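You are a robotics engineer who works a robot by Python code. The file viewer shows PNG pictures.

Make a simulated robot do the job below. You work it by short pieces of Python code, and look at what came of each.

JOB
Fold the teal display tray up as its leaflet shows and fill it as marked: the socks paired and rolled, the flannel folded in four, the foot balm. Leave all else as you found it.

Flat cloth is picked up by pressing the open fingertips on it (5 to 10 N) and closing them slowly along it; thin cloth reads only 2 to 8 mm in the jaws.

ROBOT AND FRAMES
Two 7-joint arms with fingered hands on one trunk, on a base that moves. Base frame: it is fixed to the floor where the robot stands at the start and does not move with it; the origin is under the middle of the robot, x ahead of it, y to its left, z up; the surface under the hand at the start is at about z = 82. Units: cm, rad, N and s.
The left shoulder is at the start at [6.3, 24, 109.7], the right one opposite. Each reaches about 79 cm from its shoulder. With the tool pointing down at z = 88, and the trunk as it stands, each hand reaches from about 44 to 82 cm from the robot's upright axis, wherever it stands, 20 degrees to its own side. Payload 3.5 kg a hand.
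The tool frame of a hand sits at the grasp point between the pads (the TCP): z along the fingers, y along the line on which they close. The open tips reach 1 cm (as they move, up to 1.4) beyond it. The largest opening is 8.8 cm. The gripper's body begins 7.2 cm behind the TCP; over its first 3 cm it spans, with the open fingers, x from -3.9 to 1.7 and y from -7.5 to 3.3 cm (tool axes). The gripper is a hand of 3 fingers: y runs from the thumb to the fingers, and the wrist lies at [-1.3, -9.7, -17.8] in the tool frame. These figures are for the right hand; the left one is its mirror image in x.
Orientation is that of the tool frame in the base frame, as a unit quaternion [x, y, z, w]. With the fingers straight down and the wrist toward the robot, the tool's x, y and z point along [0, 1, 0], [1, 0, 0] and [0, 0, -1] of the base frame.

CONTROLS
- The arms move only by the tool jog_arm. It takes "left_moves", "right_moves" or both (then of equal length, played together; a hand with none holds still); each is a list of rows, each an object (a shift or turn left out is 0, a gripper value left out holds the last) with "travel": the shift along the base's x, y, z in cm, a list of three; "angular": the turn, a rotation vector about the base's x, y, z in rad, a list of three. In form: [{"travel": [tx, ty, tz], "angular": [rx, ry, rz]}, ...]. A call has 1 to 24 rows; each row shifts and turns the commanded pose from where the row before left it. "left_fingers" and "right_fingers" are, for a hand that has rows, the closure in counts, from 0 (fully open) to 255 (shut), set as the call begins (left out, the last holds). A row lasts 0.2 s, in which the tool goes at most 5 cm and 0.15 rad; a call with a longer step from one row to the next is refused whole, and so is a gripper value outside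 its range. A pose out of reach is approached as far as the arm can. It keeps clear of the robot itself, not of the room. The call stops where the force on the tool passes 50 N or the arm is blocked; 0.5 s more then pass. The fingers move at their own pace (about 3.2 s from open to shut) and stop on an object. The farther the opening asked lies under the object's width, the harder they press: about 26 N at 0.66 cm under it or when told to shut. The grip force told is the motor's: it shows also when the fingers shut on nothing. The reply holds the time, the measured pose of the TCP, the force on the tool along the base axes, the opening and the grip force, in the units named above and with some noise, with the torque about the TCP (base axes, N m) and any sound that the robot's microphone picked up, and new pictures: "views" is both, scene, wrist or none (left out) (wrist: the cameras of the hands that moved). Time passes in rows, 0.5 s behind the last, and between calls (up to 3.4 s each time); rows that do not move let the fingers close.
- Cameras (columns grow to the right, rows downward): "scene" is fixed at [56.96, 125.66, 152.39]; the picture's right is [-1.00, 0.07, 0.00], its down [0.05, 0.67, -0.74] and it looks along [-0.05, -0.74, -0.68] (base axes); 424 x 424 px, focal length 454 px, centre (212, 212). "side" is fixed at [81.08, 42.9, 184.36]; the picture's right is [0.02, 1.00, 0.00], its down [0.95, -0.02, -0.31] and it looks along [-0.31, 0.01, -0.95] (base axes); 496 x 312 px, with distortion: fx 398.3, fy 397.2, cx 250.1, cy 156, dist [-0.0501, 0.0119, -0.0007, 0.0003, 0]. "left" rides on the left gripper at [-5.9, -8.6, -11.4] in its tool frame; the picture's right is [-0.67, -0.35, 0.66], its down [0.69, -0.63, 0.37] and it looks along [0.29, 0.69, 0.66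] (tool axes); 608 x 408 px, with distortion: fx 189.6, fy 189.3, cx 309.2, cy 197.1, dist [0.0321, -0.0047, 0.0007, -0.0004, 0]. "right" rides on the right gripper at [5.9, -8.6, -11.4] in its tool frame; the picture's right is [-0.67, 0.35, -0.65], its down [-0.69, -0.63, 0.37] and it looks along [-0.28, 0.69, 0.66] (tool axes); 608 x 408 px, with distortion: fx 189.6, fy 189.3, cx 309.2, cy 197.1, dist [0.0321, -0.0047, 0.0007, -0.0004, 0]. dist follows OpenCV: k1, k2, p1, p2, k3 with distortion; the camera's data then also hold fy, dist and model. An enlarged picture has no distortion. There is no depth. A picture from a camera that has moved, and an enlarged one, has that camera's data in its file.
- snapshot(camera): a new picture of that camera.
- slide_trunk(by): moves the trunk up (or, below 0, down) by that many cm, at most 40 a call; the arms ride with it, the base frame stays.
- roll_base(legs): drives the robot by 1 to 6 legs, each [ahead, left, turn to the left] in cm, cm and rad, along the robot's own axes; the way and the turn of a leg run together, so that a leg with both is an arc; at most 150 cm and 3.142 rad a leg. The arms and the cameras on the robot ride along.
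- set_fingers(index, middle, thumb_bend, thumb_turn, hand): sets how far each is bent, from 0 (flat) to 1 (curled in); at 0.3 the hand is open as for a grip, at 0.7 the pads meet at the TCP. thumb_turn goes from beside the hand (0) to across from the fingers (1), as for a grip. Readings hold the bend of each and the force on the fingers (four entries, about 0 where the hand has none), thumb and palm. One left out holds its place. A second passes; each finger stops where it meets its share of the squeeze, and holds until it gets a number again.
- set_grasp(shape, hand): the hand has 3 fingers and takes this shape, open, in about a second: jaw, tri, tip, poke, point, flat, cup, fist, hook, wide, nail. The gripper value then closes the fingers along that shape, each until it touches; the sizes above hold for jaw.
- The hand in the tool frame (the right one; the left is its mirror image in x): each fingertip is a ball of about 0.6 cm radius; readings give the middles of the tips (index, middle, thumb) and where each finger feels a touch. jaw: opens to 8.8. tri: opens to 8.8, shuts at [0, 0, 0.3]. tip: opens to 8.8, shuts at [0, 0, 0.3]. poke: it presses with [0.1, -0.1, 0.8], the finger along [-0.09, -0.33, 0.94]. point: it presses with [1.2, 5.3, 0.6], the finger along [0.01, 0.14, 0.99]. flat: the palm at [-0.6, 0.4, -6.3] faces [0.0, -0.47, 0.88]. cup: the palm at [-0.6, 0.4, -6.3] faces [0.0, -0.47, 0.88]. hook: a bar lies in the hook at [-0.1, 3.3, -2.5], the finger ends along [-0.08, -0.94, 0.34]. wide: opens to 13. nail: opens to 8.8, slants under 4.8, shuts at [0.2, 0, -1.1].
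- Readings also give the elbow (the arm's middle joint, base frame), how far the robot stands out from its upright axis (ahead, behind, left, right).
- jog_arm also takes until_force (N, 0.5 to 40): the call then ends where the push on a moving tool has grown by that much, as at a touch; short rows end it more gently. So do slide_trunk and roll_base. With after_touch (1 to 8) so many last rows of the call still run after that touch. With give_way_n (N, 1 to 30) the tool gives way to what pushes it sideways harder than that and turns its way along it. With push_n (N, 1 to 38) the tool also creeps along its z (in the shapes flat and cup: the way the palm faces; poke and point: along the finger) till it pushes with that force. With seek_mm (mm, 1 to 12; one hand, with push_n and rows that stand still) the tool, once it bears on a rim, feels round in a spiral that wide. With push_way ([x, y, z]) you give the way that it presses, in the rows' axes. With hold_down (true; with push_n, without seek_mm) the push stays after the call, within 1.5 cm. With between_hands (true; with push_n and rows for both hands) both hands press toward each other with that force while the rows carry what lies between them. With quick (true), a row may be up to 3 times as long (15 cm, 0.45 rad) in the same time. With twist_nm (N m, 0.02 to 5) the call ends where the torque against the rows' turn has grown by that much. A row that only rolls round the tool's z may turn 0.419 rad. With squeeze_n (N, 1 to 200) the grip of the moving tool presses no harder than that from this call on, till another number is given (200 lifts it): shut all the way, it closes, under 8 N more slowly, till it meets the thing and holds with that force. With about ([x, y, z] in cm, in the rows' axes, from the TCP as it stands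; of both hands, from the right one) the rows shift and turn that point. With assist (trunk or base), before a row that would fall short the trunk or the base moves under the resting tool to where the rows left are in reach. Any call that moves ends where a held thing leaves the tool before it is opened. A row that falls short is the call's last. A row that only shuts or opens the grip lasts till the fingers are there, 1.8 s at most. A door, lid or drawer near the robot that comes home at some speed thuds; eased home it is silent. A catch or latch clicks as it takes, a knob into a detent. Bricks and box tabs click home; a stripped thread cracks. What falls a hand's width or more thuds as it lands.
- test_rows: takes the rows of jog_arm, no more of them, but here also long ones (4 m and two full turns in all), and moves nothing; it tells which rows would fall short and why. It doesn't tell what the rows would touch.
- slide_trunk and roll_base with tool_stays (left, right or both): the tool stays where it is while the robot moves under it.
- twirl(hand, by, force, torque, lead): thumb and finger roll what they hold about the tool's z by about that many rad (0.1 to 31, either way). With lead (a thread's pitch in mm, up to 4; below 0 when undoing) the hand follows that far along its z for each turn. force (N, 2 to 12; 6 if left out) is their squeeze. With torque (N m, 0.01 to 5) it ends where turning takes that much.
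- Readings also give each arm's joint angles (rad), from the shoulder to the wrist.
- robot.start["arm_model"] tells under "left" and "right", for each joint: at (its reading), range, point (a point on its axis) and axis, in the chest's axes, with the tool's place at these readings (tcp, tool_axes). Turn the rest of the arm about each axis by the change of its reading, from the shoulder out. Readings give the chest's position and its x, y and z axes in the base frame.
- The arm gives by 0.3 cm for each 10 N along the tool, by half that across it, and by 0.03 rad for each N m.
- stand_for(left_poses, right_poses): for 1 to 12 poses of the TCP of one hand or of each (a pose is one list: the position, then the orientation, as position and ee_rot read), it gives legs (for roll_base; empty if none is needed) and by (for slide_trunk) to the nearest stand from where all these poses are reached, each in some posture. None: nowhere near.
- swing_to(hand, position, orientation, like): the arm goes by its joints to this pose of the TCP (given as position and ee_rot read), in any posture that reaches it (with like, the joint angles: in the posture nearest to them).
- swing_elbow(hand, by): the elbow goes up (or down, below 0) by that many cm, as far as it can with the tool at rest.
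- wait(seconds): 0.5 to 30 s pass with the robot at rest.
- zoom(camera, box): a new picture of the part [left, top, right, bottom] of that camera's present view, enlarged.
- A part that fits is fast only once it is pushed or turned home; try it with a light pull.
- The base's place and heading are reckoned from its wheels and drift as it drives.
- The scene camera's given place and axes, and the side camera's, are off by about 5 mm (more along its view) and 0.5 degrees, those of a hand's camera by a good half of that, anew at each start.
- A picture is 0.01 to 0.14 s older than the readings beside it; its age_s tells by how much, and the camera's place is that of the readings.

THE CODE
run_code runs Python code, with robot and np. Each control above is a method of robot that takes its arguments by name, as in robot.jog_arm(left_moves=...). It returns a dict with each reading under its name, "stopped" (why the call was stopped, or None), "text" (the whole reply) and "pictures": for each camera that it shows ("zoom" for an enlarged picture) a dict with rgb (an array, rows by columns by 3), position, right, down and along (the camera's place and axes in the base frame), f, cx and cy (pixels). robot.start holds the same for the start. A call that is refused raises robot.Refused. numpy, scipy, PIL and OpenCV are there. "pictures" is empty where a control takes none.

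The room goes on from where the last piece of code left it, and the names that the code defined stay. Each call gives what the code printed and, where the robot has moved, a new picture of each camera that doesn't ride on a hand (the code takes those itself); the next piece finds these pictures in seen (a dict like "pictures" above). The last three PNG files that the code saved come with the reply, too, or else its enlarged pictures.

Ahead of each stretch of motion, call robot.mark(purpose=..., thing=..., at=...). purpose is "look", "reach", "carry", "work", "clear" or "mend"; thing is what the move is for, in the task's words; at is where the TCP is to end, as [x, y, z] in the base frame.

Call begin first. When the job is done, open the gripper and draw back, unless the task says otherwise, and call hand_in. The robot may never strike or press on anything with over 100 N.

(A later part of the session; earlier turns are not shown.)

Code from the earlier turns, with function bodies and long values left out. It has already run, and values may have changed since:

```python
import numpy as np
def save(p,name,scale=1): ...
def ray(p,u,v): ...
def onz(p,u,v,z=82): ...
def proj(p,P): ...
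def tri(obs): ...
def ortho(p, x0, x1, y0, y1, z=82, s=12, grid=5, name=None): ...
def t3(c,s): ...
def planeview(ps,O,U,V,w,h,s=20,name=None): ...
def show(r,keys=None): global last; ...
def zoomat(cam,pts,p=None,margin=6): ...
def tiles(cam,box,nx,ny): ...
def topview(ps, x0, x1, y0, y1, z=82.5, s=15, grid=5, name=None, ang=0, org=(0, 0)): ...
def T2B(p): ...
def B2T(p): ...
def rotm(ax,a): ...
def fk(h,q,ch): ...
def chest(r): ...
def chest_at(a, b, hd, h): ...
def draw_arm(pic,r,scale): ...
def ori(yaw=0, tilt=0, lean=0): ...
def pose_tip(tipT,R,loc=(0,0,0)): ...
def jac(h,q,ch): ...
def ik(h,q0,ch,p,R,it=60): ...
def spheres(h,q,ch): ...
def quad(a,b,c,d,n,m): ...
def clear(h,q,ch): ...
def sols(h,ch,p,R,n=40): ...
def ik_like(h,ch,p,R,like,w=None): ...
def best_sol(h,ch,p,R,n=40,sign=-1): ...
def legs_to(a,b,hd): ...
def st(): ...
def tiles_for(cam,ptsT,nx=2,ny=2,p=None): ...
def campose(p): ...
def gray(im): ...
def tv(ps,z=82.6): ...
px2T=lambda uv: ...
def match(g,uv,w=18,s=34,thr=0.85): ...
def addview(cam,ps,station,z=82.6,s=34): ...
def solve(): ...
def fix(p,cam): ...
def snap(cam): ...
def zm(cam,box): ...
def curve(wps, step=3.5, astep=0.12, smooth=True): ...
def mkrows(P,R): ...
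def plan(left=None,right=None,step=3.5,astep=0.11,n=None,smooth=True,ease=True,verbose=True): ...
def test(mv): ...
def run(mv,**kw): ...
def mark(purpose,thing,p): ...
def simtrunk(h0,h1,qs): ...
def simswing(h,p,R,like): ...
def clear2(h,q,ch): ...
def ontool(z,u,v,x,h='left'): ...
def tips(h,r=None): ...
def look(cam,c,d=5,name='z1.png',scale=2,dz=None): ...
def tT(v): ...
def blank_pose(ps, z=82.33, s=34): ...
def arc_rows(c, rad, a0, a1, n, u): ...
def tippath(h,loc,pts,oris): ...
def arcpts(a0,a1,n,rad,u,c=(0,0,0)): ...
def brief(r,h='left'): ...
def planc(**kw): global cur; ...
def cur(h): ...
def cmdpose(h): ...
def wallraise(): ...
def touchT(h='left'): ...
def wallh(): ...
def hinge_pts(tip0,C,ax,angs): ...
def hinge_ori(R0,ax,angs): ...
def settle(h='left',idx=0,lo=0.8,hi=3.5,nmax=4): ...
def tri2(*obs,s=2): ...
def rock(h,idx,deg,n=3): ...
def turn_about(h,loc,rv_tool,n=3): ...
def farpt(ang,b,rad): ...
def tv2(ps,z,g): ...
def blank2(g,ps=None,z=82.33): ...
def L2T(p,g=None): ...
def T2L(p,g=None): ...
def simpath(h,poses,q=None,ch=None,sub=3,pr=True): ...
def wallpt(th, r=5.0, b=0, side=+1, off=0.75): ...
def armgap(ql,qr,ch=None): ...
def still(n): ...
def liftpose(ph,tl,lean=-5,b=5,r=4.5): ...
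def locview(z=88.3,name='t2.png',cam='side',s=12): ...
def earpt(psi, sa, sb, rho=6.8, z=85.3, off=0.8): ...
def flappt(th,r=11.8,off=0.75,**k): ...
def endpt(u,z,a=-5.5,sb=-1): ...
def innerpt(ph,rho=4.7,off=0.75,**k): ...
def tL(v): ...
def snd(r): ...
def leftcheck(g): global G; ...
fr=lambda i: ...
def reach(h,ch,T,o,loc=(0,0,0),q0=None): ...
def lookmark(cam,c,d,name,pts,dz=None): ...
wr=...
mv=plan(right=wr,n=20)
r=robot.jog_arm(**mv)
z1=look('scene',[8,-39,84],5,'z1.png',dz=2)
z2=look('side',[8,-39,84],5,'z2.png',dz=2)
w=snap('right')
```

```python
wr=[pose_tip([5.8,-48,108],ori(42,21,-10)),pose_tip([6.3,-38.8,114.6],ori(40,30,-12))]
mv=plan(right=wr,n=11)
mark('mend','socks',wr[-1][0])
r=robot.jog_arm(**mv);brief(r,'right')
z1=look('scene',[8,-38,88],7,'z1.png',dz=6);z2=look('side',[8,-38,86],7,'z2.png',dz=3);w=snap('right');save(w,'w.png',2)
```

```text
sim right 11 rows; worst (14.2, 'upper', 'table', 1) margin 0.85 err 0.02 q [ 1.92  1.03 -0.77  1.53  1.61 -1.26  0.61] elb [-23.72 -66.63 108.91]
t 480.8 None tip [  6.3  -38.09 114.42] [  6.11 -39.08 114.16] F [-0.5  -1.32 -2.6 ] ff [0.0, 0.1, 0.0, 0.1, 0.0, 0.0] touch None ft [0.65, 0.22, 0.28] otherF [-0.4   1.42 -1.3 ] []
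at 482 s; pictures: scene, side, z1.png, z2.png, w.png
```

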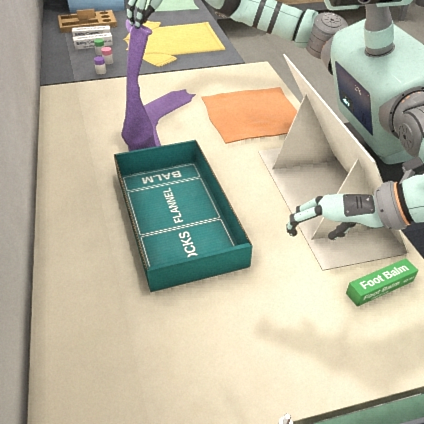

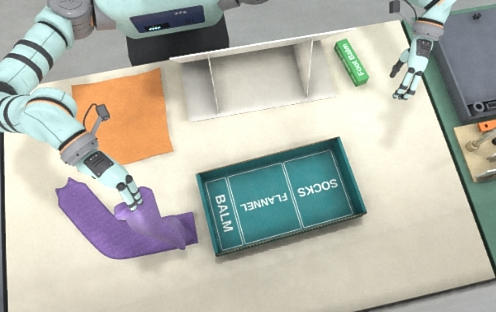

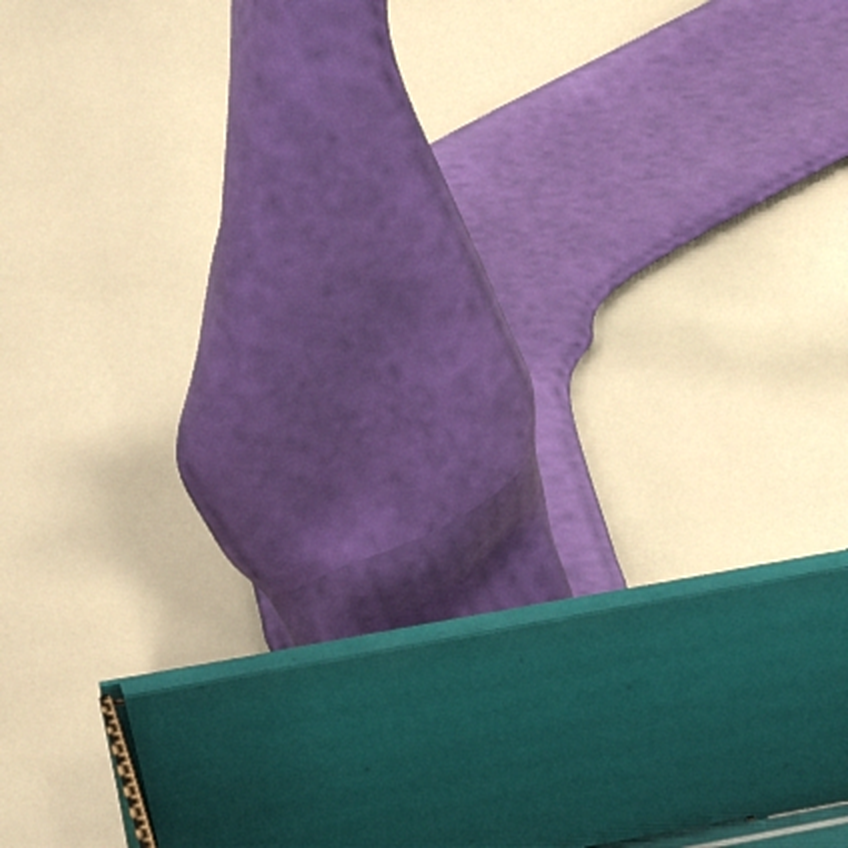

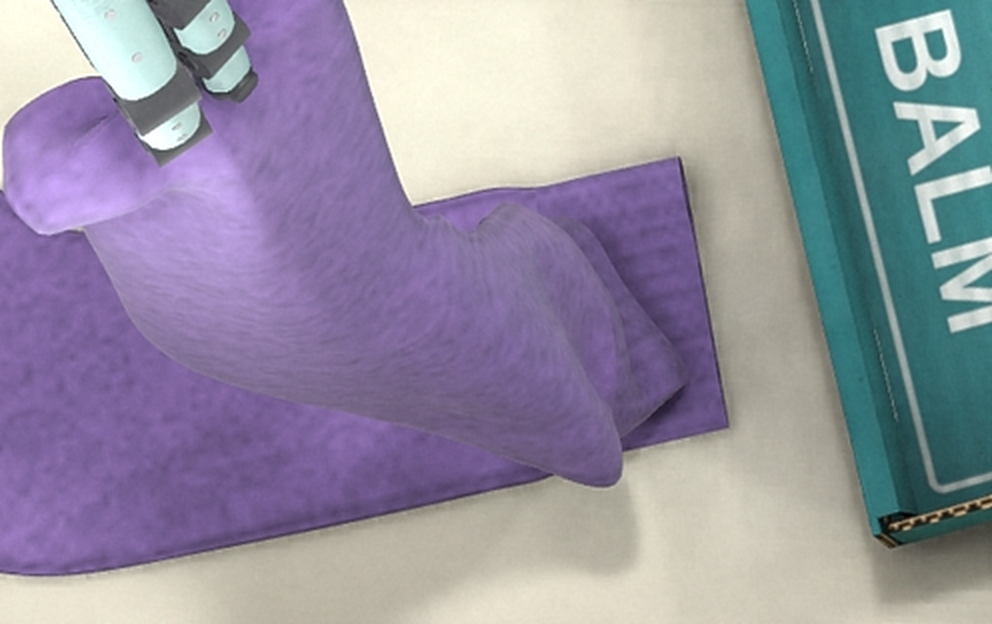

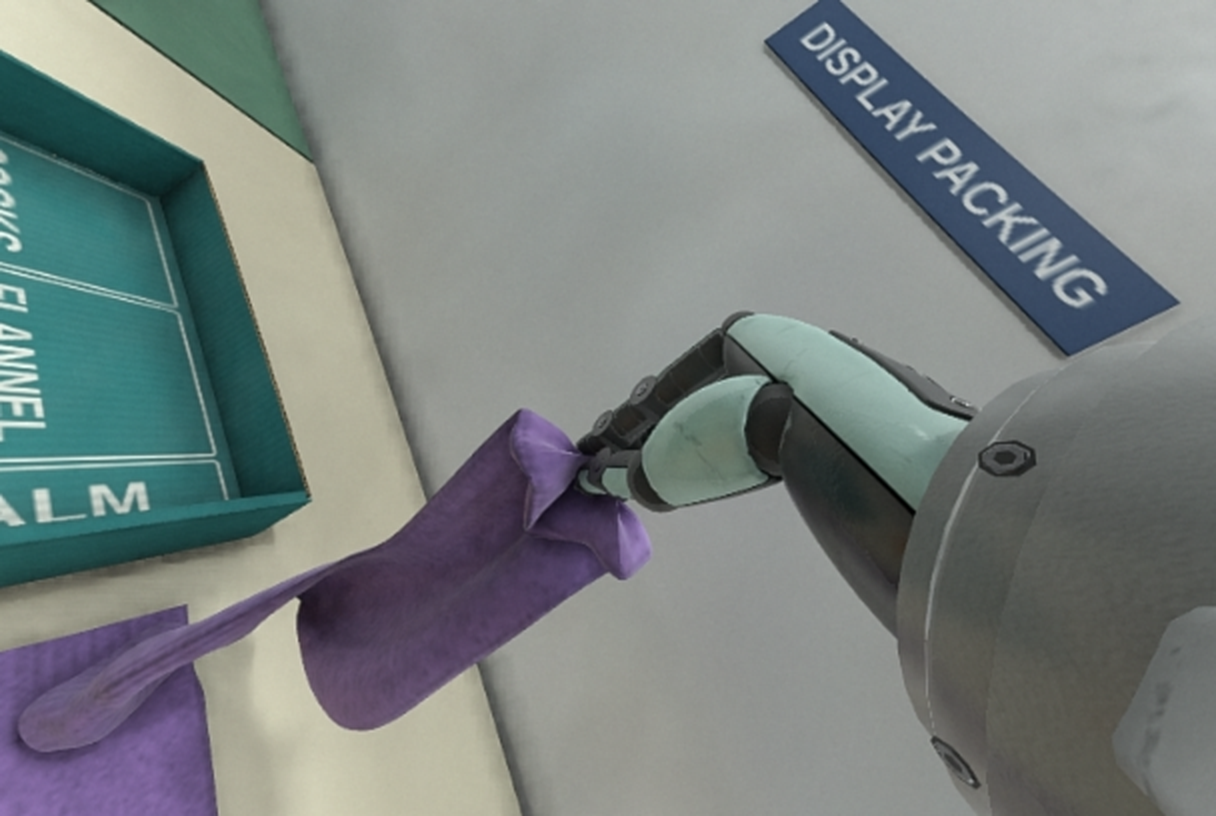

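```python
wr=[pose_tip([6.9,-36.8,116.5],ori(36,31,-12))]
mv=plan(right=wr,n=4)
r=robot.jog_arm(**mv);brief(r,'right')
z1=look('scene',[8,-38,88],7,'z1.png',dz=6);z2=look('side',[8,-38,86],7,'z2.png',dz=3)
```

```text
sim right 4 rows; worst (15.2, 'upper', 'table', 1) margin 0.97 err 0.02 q [ 1.99  0.96 -0.8   1.49  1.53 -1.32  0.73] elb [-22.82 -64.34 110.3 ]
t 483.3 None tip [  6.83 -36.14 116.24] [  6.56 -37.1  115.98] F [-1.69 -0.23 -3.2 ] ff [0.1, 0.1, 0.0, 0.0, 0.0, 0.0] touch None ft [0.65, 0.22, 0.28] otherF [-0.23  1.69 -1.3 ] []
at 484 s; pictures: scene, side, z1.png, z2.png
```

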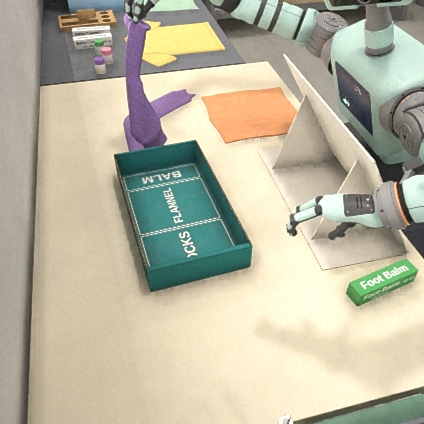

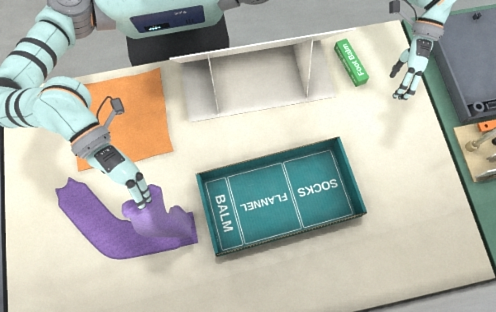

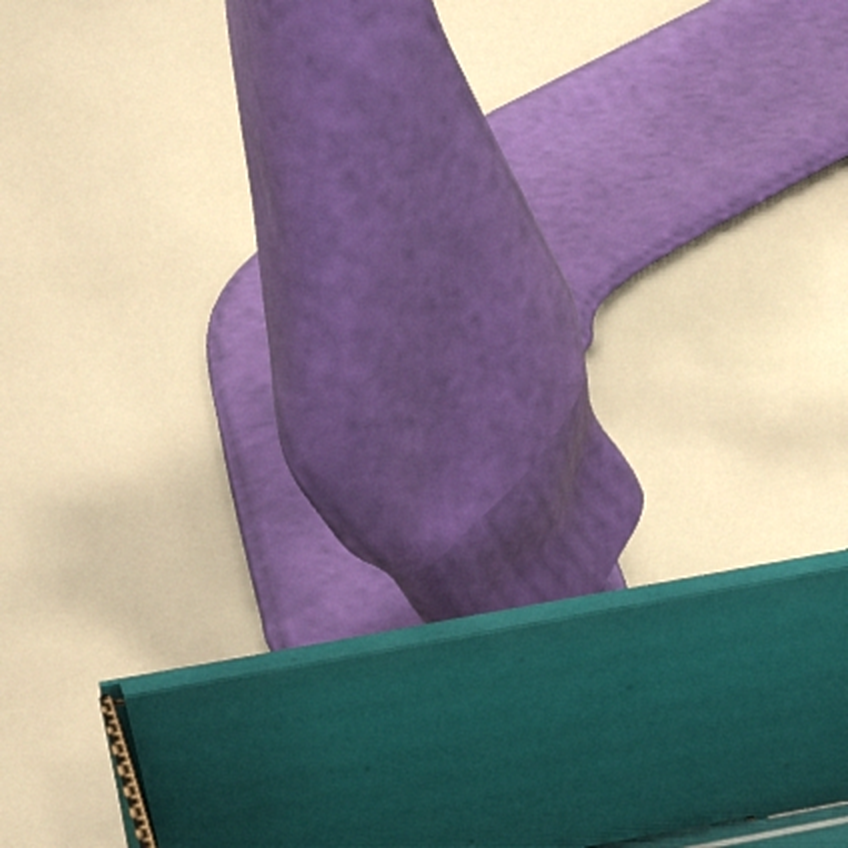

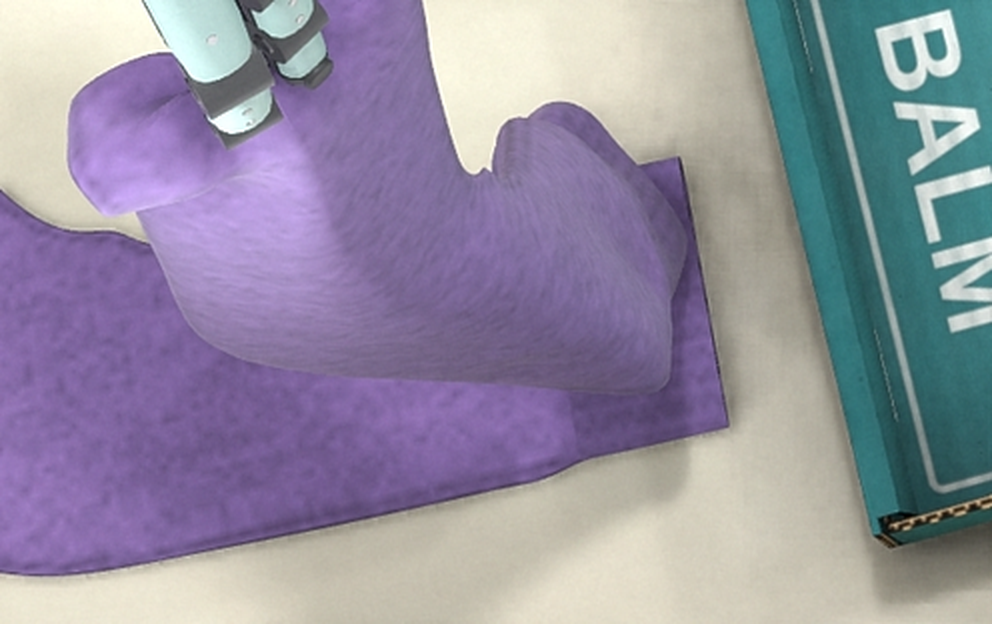

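```python
wr=[pose_tip([9.6,-36.2,117.0],ori(26,31,-10)),pose_tip([9.7,-39,115.7],ori(26,30,-10)),pose_tip([8.9,-45,113.2],ori(29,27,-10)),pose_tip([7.3,-51.5,108.4],ori(33,21,-8)),pose_tip([4.8,-57,102],ori(36,14,-6))]
mv=plan(right=wr,n=20)
mark('carry','socks',T2B([-5.6,-61.6,84.5]))
r=robot.jog_arm(**mv);brief(r,'right')
z1=look('scene',[5,-47,88],13,'z1.png',dz=7);z2=zm('side',[50,165,215,275]);save(z2,'z2.png',2)
```

```text
sim right 20 rows; worst (14.3, 'upper', 'table', 20) margin 0.86 err 0.02 q [ 1.57  1.35 -0.69  1.5   2.   -1.32  0.24] elb [-30.62 -75.07 104.66]
t 488.7 None tip [  4.63 -56.33 101.73] [  4.35 -57.33 101.63] F [-0.02  0.82 -2.2 ] ff [0.0, 0.0, 0.1, 0.1, 0.0, 0.1] touch None ft [0.65, 0.22, 0.28] otherF [-0.08  1.45 -1.4 ] []
at 489 s; pictures: scene, side, z1.png, z2.png
```

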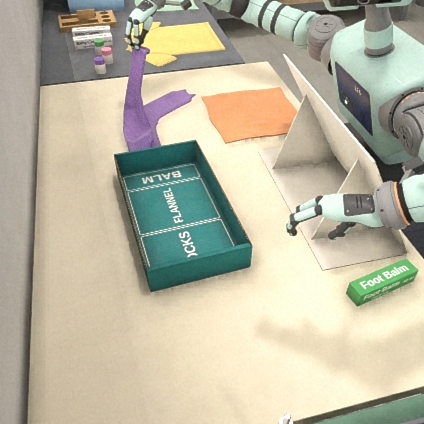

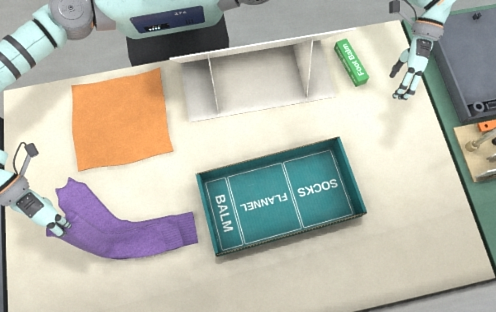

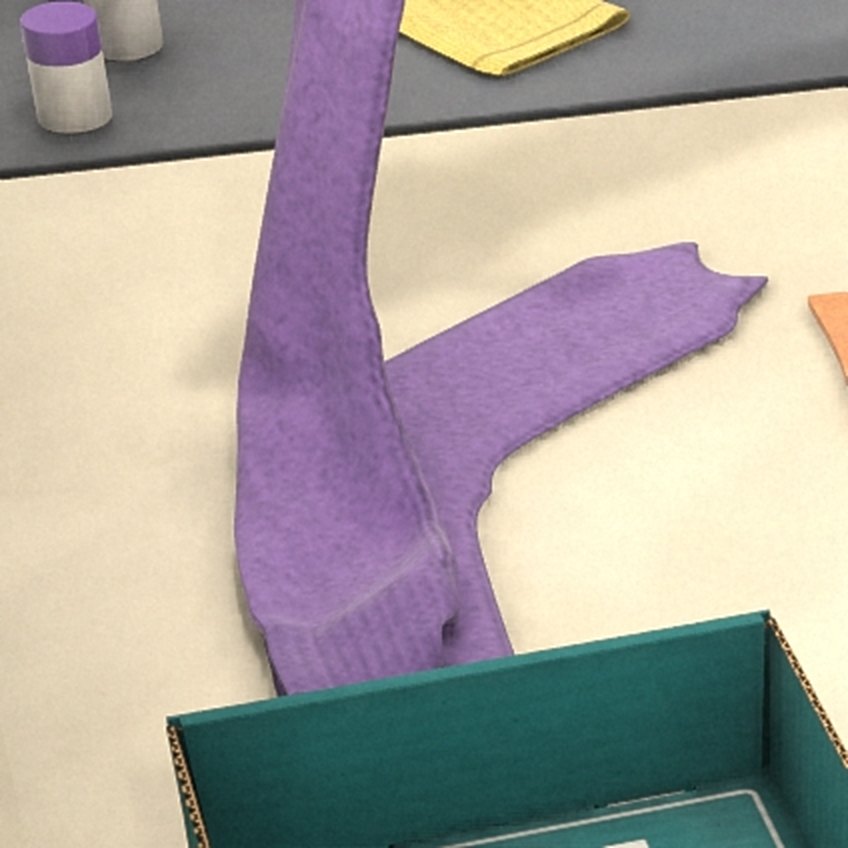

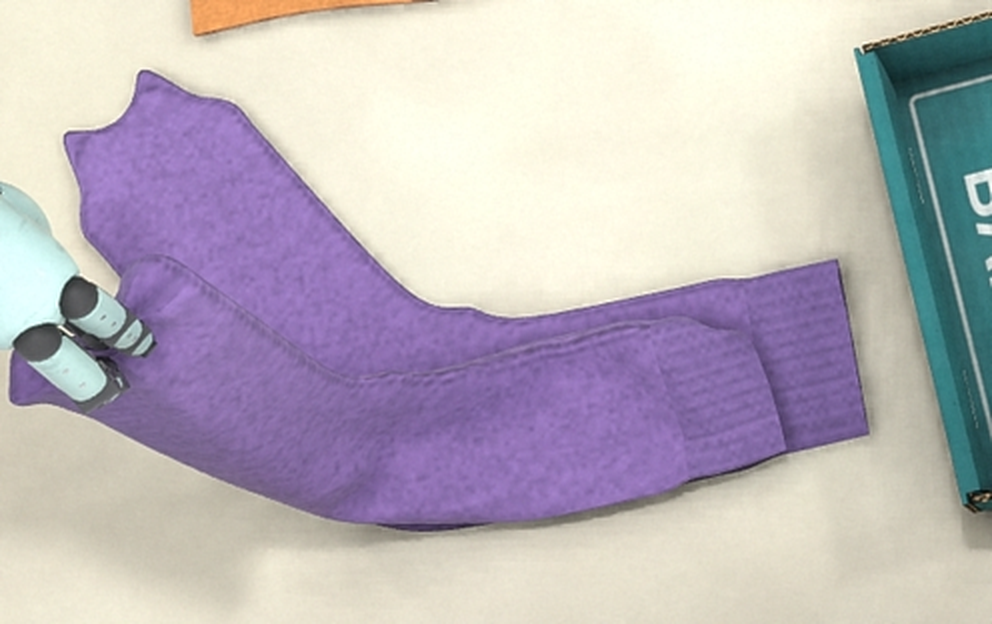

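```python
wr=[pose_tip([1.8,-59.6,96],ori(36,8,-3)),pose_tip([-2.7,-61.5,89.6],ori(35,2,0)),pose_tip([-6.4,-62.3,85.2],ori(34,-4,0))]
mv=plan(right=wr,n=13)
r=robot.jog_arm(**mv);brief(r,'right')
z1=look('scene',[0,-52,85],14,'z1.png',dz=3);z2=zm('side',[50,165,215,275]);save(z2,'z2.png',2);w=snap('right');save(w,'w.png',2)
```

```text
sim right 13 rows; worst (6.0, 'palm', 'table', 13) margin 0.67 err 0.02 q [ 1.15  1.63 -0.75  1.84  2.06 -1.16  0.21] elb [-39.18 -79.72 103.67]
t 491.9 None tip [ -6.51 -61.67  84.86] [ -6.94 -62.66  85.05] F [-0.36  0.7  -2.3 ] ff [0.0, 0.2, 0.1, 0.0, 0.0, 0.1] touch None ft [0.58, 0.33, 0.37] otherF [ 0.    1.84 -1.  ] []
at 492 s; pictures: scene, side, z1.png, z2.png, w.png
```

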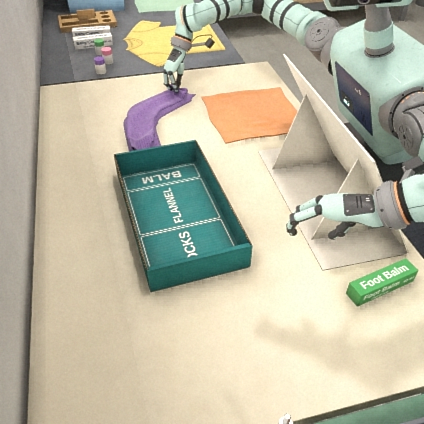

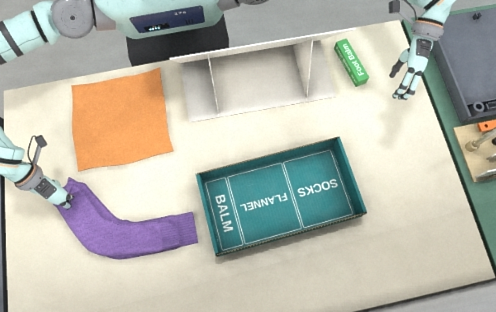

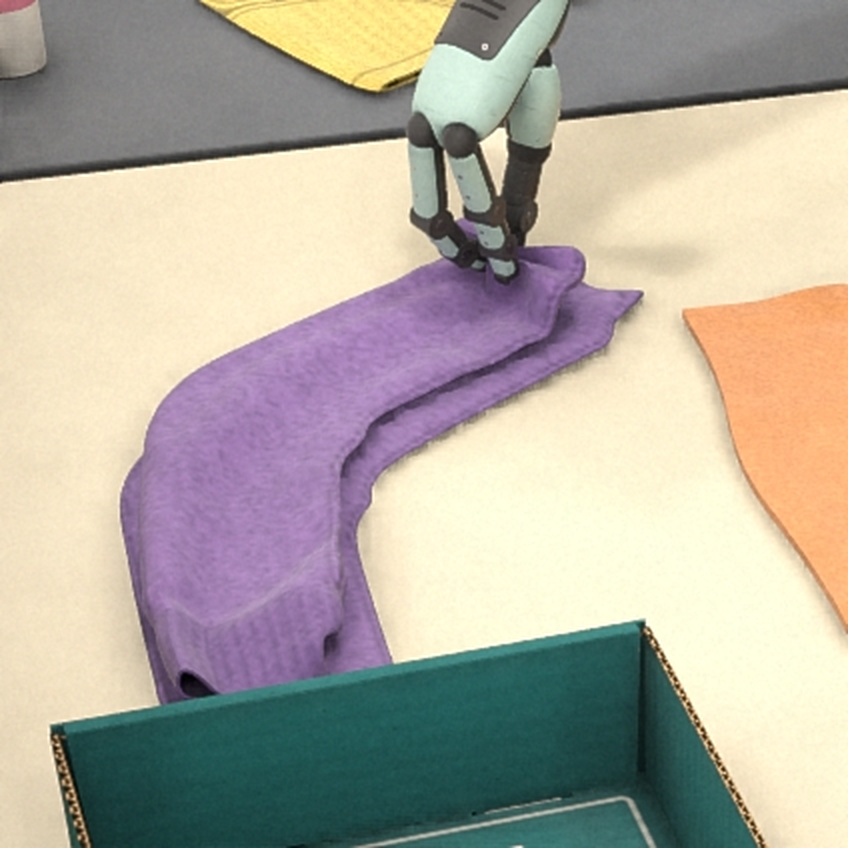

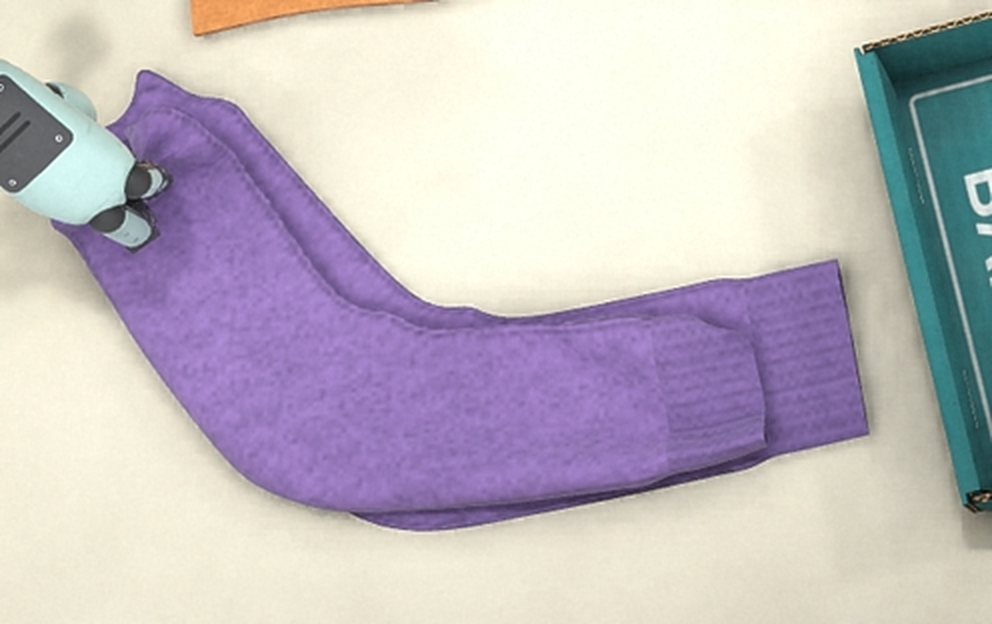

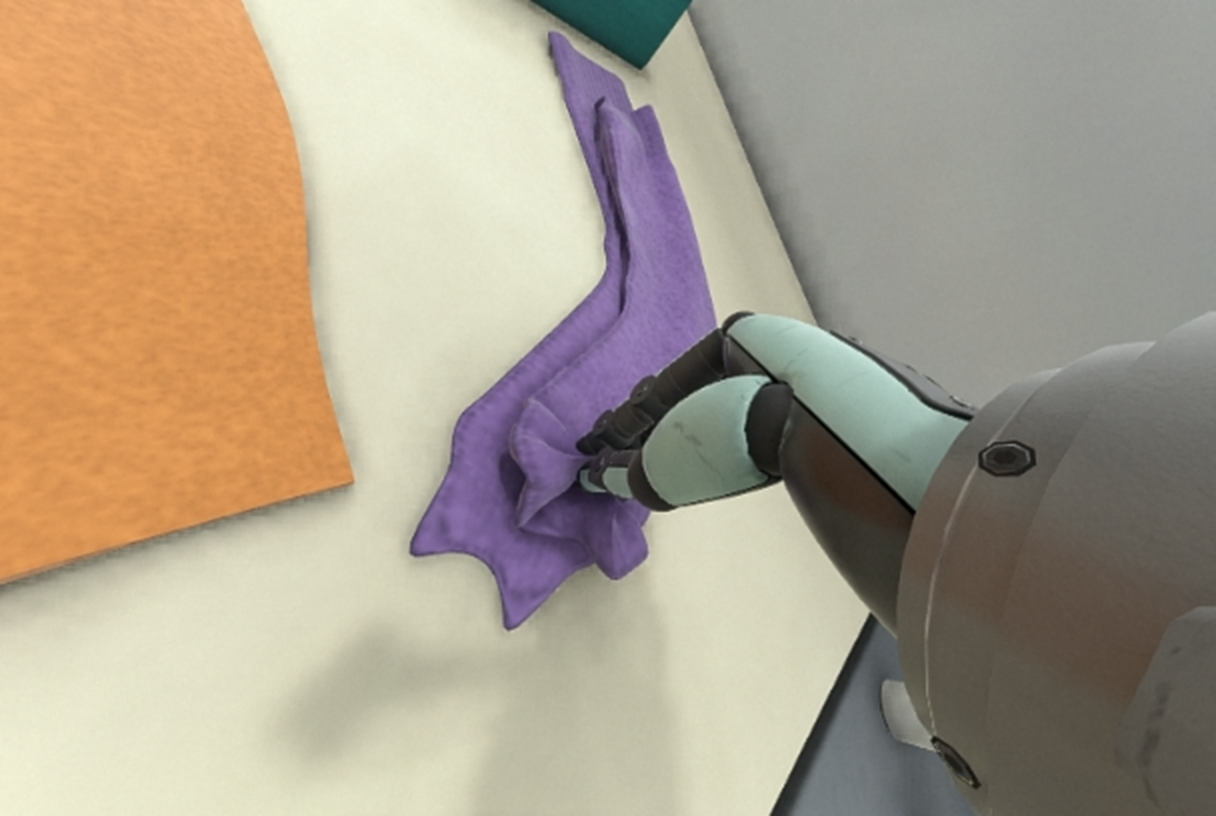

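```python
d1=np.array([np.cos(np.radians(34)),np.sin(np.radians(34)),0]);n1=np.array([-d1[1],d1[0],0])
c=B2T(cur('right')[0])
wr=[pose_tip(c-3.6*d1+0.3*n1+[0,0,0.2],ori(34,0,0))]
mv=plan(right=wr,n=11,ease=False)
mark('clear','socks',wr[-1][0])
r=robot.jog_arm(**mv,right_fingers=75);brief(r,'right');print(tips('right'))
z1=look('scene',[-7,-62,84],7,'z1.png',dz=3);z2=look('side',[-7,-62,83],7,'z2.png',dz=1);w=snap('right');save(w,'w.png',2)
```

```text
sim right 11 rows; worst (6.0, 'palm', 'table', 1) margin 0.57 err 0.01 q [ 0.97  1.83 -0.69  1.95  2.16 -0.91  0.02] elb [-43.91 -80.26 107.24]
t 494.6 None tip [ -6.67 -61.58  85.13] [-12.53 -66.16  85.16] F [ 0.3  -0.48 -2.2 ] ff [0.1, 0.1, 0.0, 0.0, 0.1, 0.0] touch None ft [0.51, 3.67, 0.3] otherF [-0.41  1.83 -0.7 ] []
[[ -6.67 -61.58  85.13]
 [ -5.83 -62.66  85.17]
 [-12.53 -66.16  85.16]]
at 495 s; pictures: scene, side, z1.png, z2.png, w.png
```

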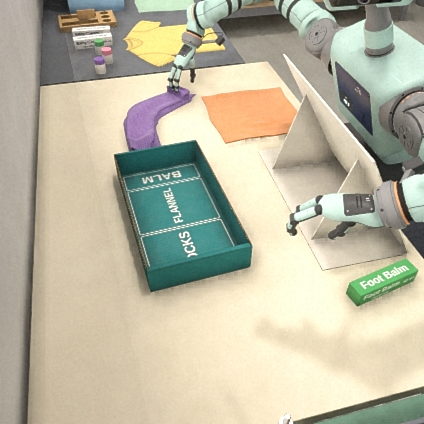

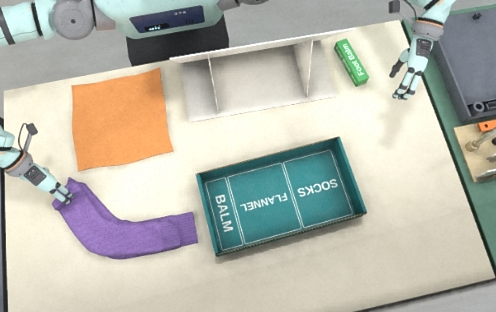

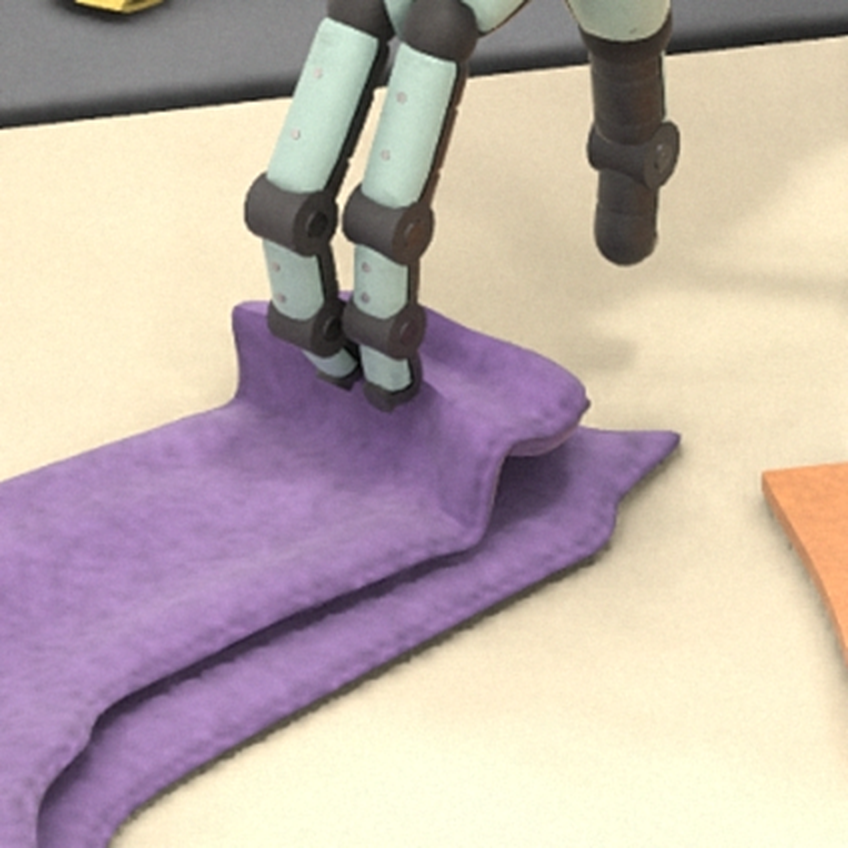

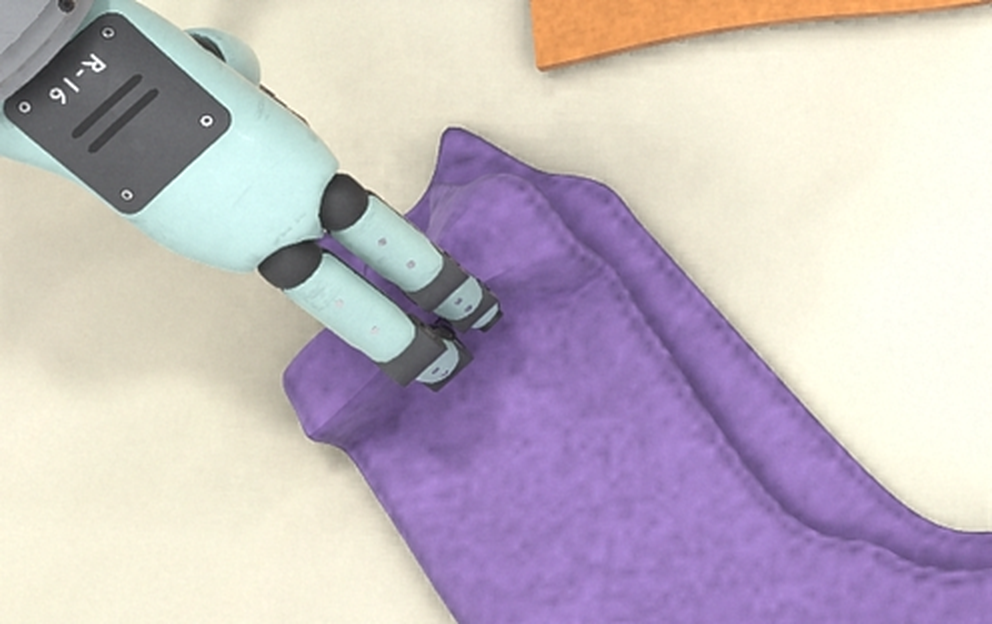

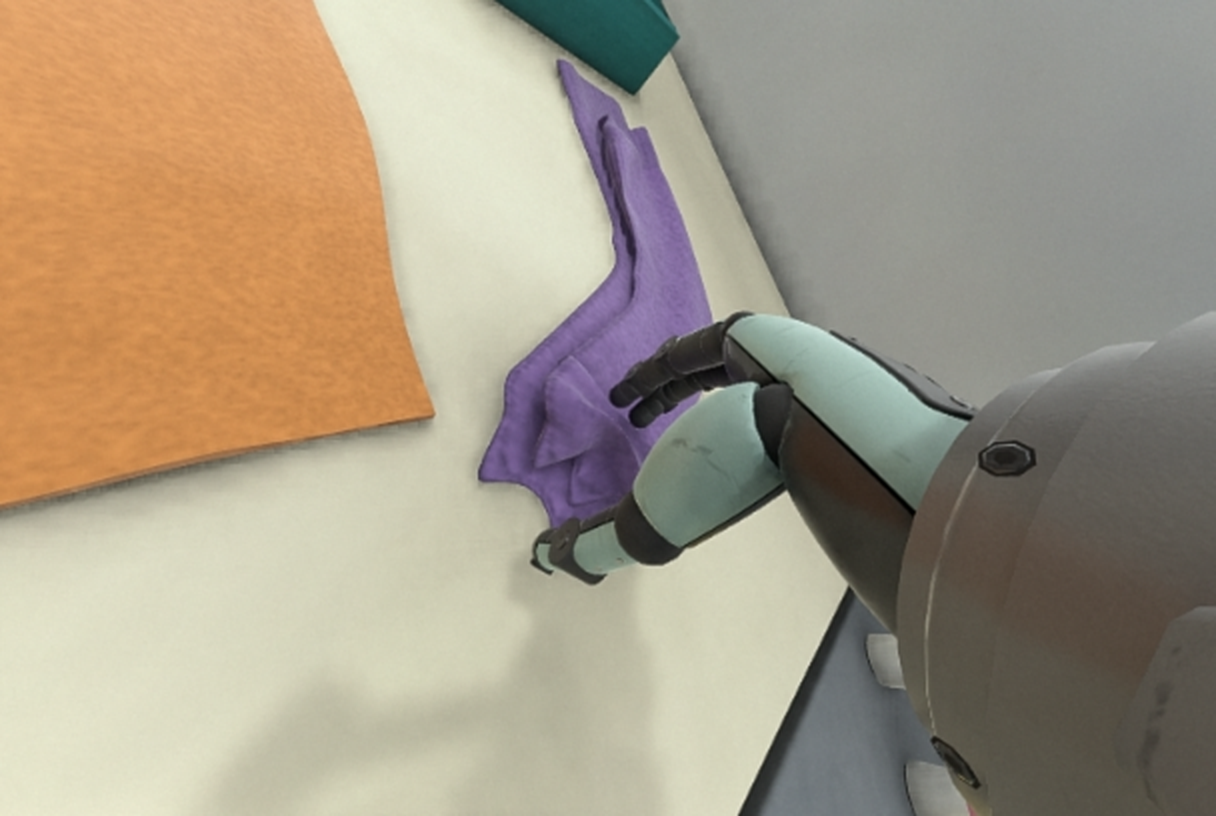

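```python
O1=np.array([-10.3,-64.4,0])   # lower toe notch (told frame)
def sp(s,z,l=0): return O1+s*d1+l*n1+np.array([0,0,z])
print([( (t-O1)@d1,(t-O1)@n1) for t in tips('right')])
Rg=ori(34,5,0)
wr=[pose_tip(sp(1.9,83.75),Rg)]
mv=plan(right=wr,n=4)
mark('reach','socks',T2B(sp(4,83.4)))
r=robot.jog_arm(**mv);brief(r,'right')
r=robot.jog_arm(right_moves=[{'travel':[0,0,-0.15]}]*5,until_force=5);brief(r,'right');print(B2T(cur('right')[0]))
rows=[{'travel':list(tT(d1*0.26))}]*11+still(3)
r=robot.jog_arm(right_moves=rows,right_fingers=255,push_n=5);brief(r,'right');print(B2T(cur('right')[0]),last['right_fingertips'],last['right_grip_width'])
z1=look('scene',[-5,-61,84],7,'z1.png',dz=3);w=snap('right');save(w,'w.png',2)
```

```text
[(np.float64(4.587960489773527), np.float64(0.3121283317186659)), (np.float64(4.678100184980365), np.float64(-1.0576913931155414)), (np.float64(-2.83212257958468), np.float64(-0.20914454407498892))]
 sim right 4 rows; worst (4.8, 'palm', 'table', 4) margin 0.55 err 0.02 q [ 0.91  1.82 -0.7   1.96  2.1  -0.73 -0.06] elb [-43.95 -80.41 106.64]
t 495.6 None tip [ -5.99 -60.87  83.73] [-11.84 -65.44  83.18] F [-0.31 -0.03 -2.2 ] ff [0.1, 0.0, 0.0, 0.1, 0.0, 0.0] touch None ft [0.51, 3.67, 0.3] otherF [-0.36  2.03 -0.9 ] []
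t 497.4 stopped in row 5 (right hand): the force on the tool changed by as much as was asked; the commanded pose now lies on the row's line, as far along as the tool got tip [ -6.05 -60.84  83.25] [-11.89 -65.41  82.71] F [ 0.59  0.79 -0.7 ] ff [0.0, 0.0, 0.0, 0.0, 1.4, 0.0] touch [None, None, [0.29, -4.32, 0.87]] ft [0.51, 3.67, 0.3] otherF [-0.63  2.19 -0.9 ] []
[ -8.82 -63.33  83.25]
t 500.6 None tip [ -6.6  -61.21  82.96] [ -7.36 -62.19  82.86] F [-1.06 -0.17  3.6 ] ff [0.0, 0.0, 0.0, 0.1, 0.0, 0.0] touch None ft [0.53, 0.09, 0.29] otherF [-0.1   2.28 -1.  ] []
[ -6.39 -61.71  83.24] [[0.53, 0.09, 0.29], [-0.85, 0.07, 0.29], [0.14, -1.1, 0.29]] 0.0
at 501 s; pictures: scene, side, z1.png, w.png
```

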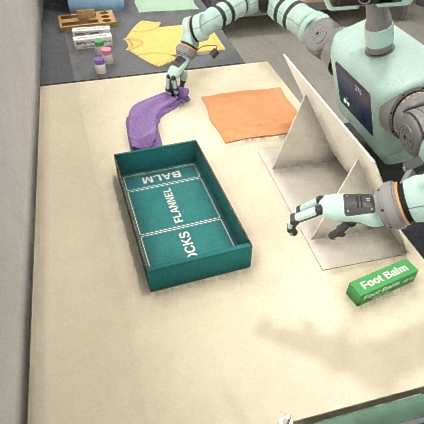

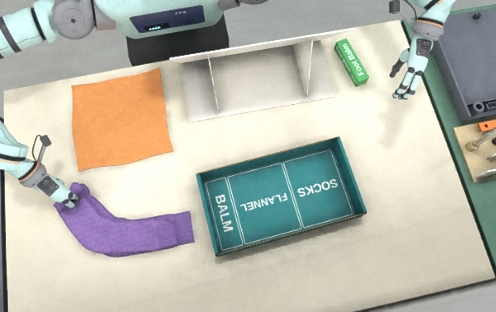

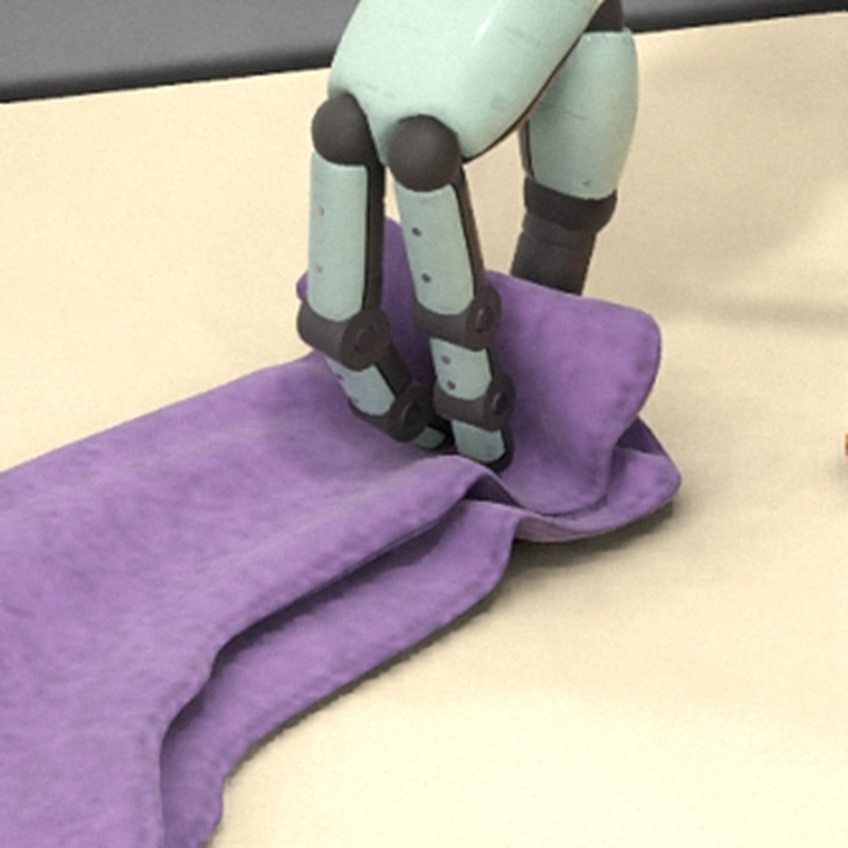

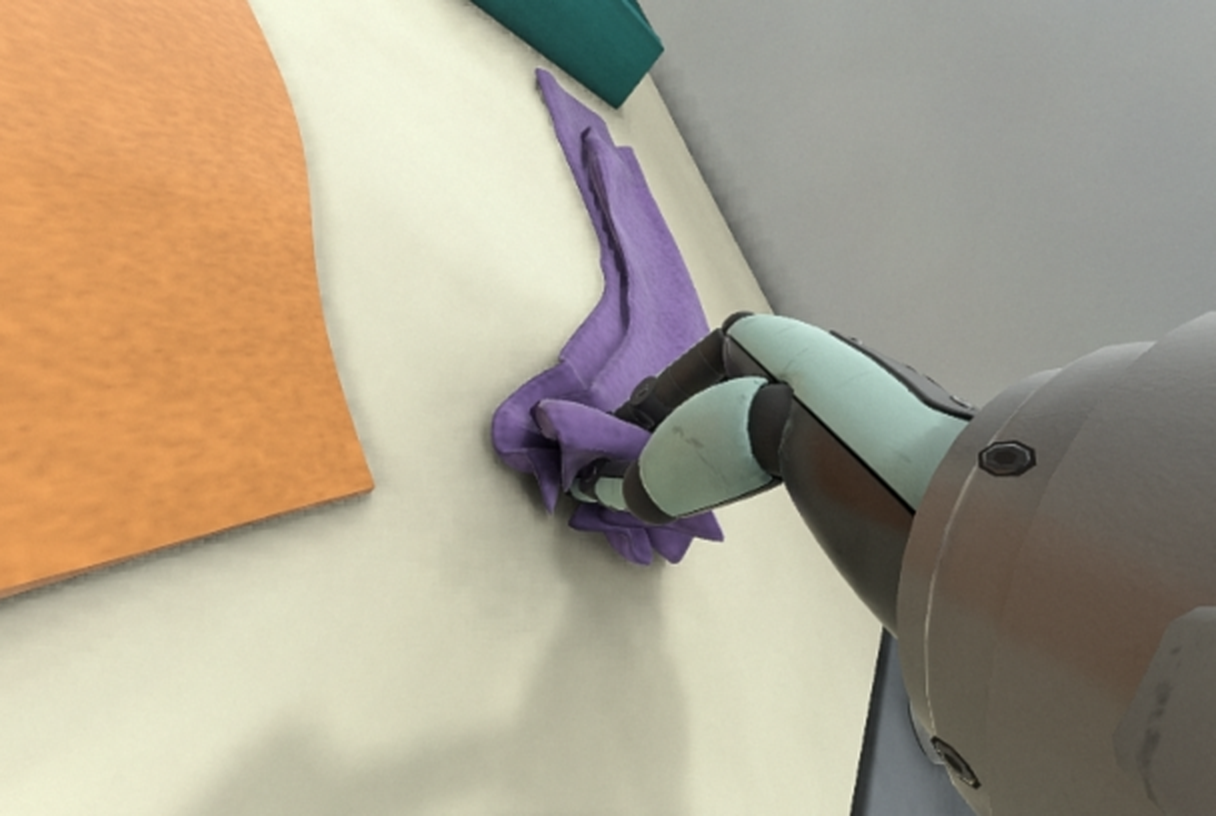

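```python
wr=[pose_tip(sp(5.4,86.3),ori(34,0,0)),pose_tip(sp(8.2,88.6),ori(34,-12,0))]
mv=plan(right=wr,n=7)
mark('work','socks',T2B(sp(14,85)))
r=robot.jog_arm(**mv);brief(r,'right')
z1=look('scene',[-3,-60,85],7,'z1.png',dz=4);w=snap('right');save(w,'w.png',2)
simpath('right',[pose_tip(sp(11.5,88.8),ori(34,-25,0)),pose_tip(sp(14,85),ori(34,-40,0))])
```

```text
sim right 7 rows; worst (5.4, 'palm', 'table', 1) margin 0.62 err 0.00 q [ 1.44  1.42 -0.84  1.66  2.13 -1.57  0.43] elb [-33.   -76.83 102.99]
t 502.6 None tip [ -3.63 -59.17  87.96] [ -4.45 -60.29  88.3 ] F [ 0.25  0.66 -3.  ] ff [0.0, 0.1, 0.1, 0.0, 0.1, 0.0] touch None ft [0.61, 0.25, 0.34] otherF [-0.27  2.01 -1.8 ] []
[((8.3, 'palm', 'table'), 0.64, 0.0), ((3.3, 'palm', 'table'), 0.58, 0.0)] [ 1.76  0.92 -1.16  1.01  2.28 -2.12  0.57]
at 503 s; pictures: scene, side, z1.png, w.png
```

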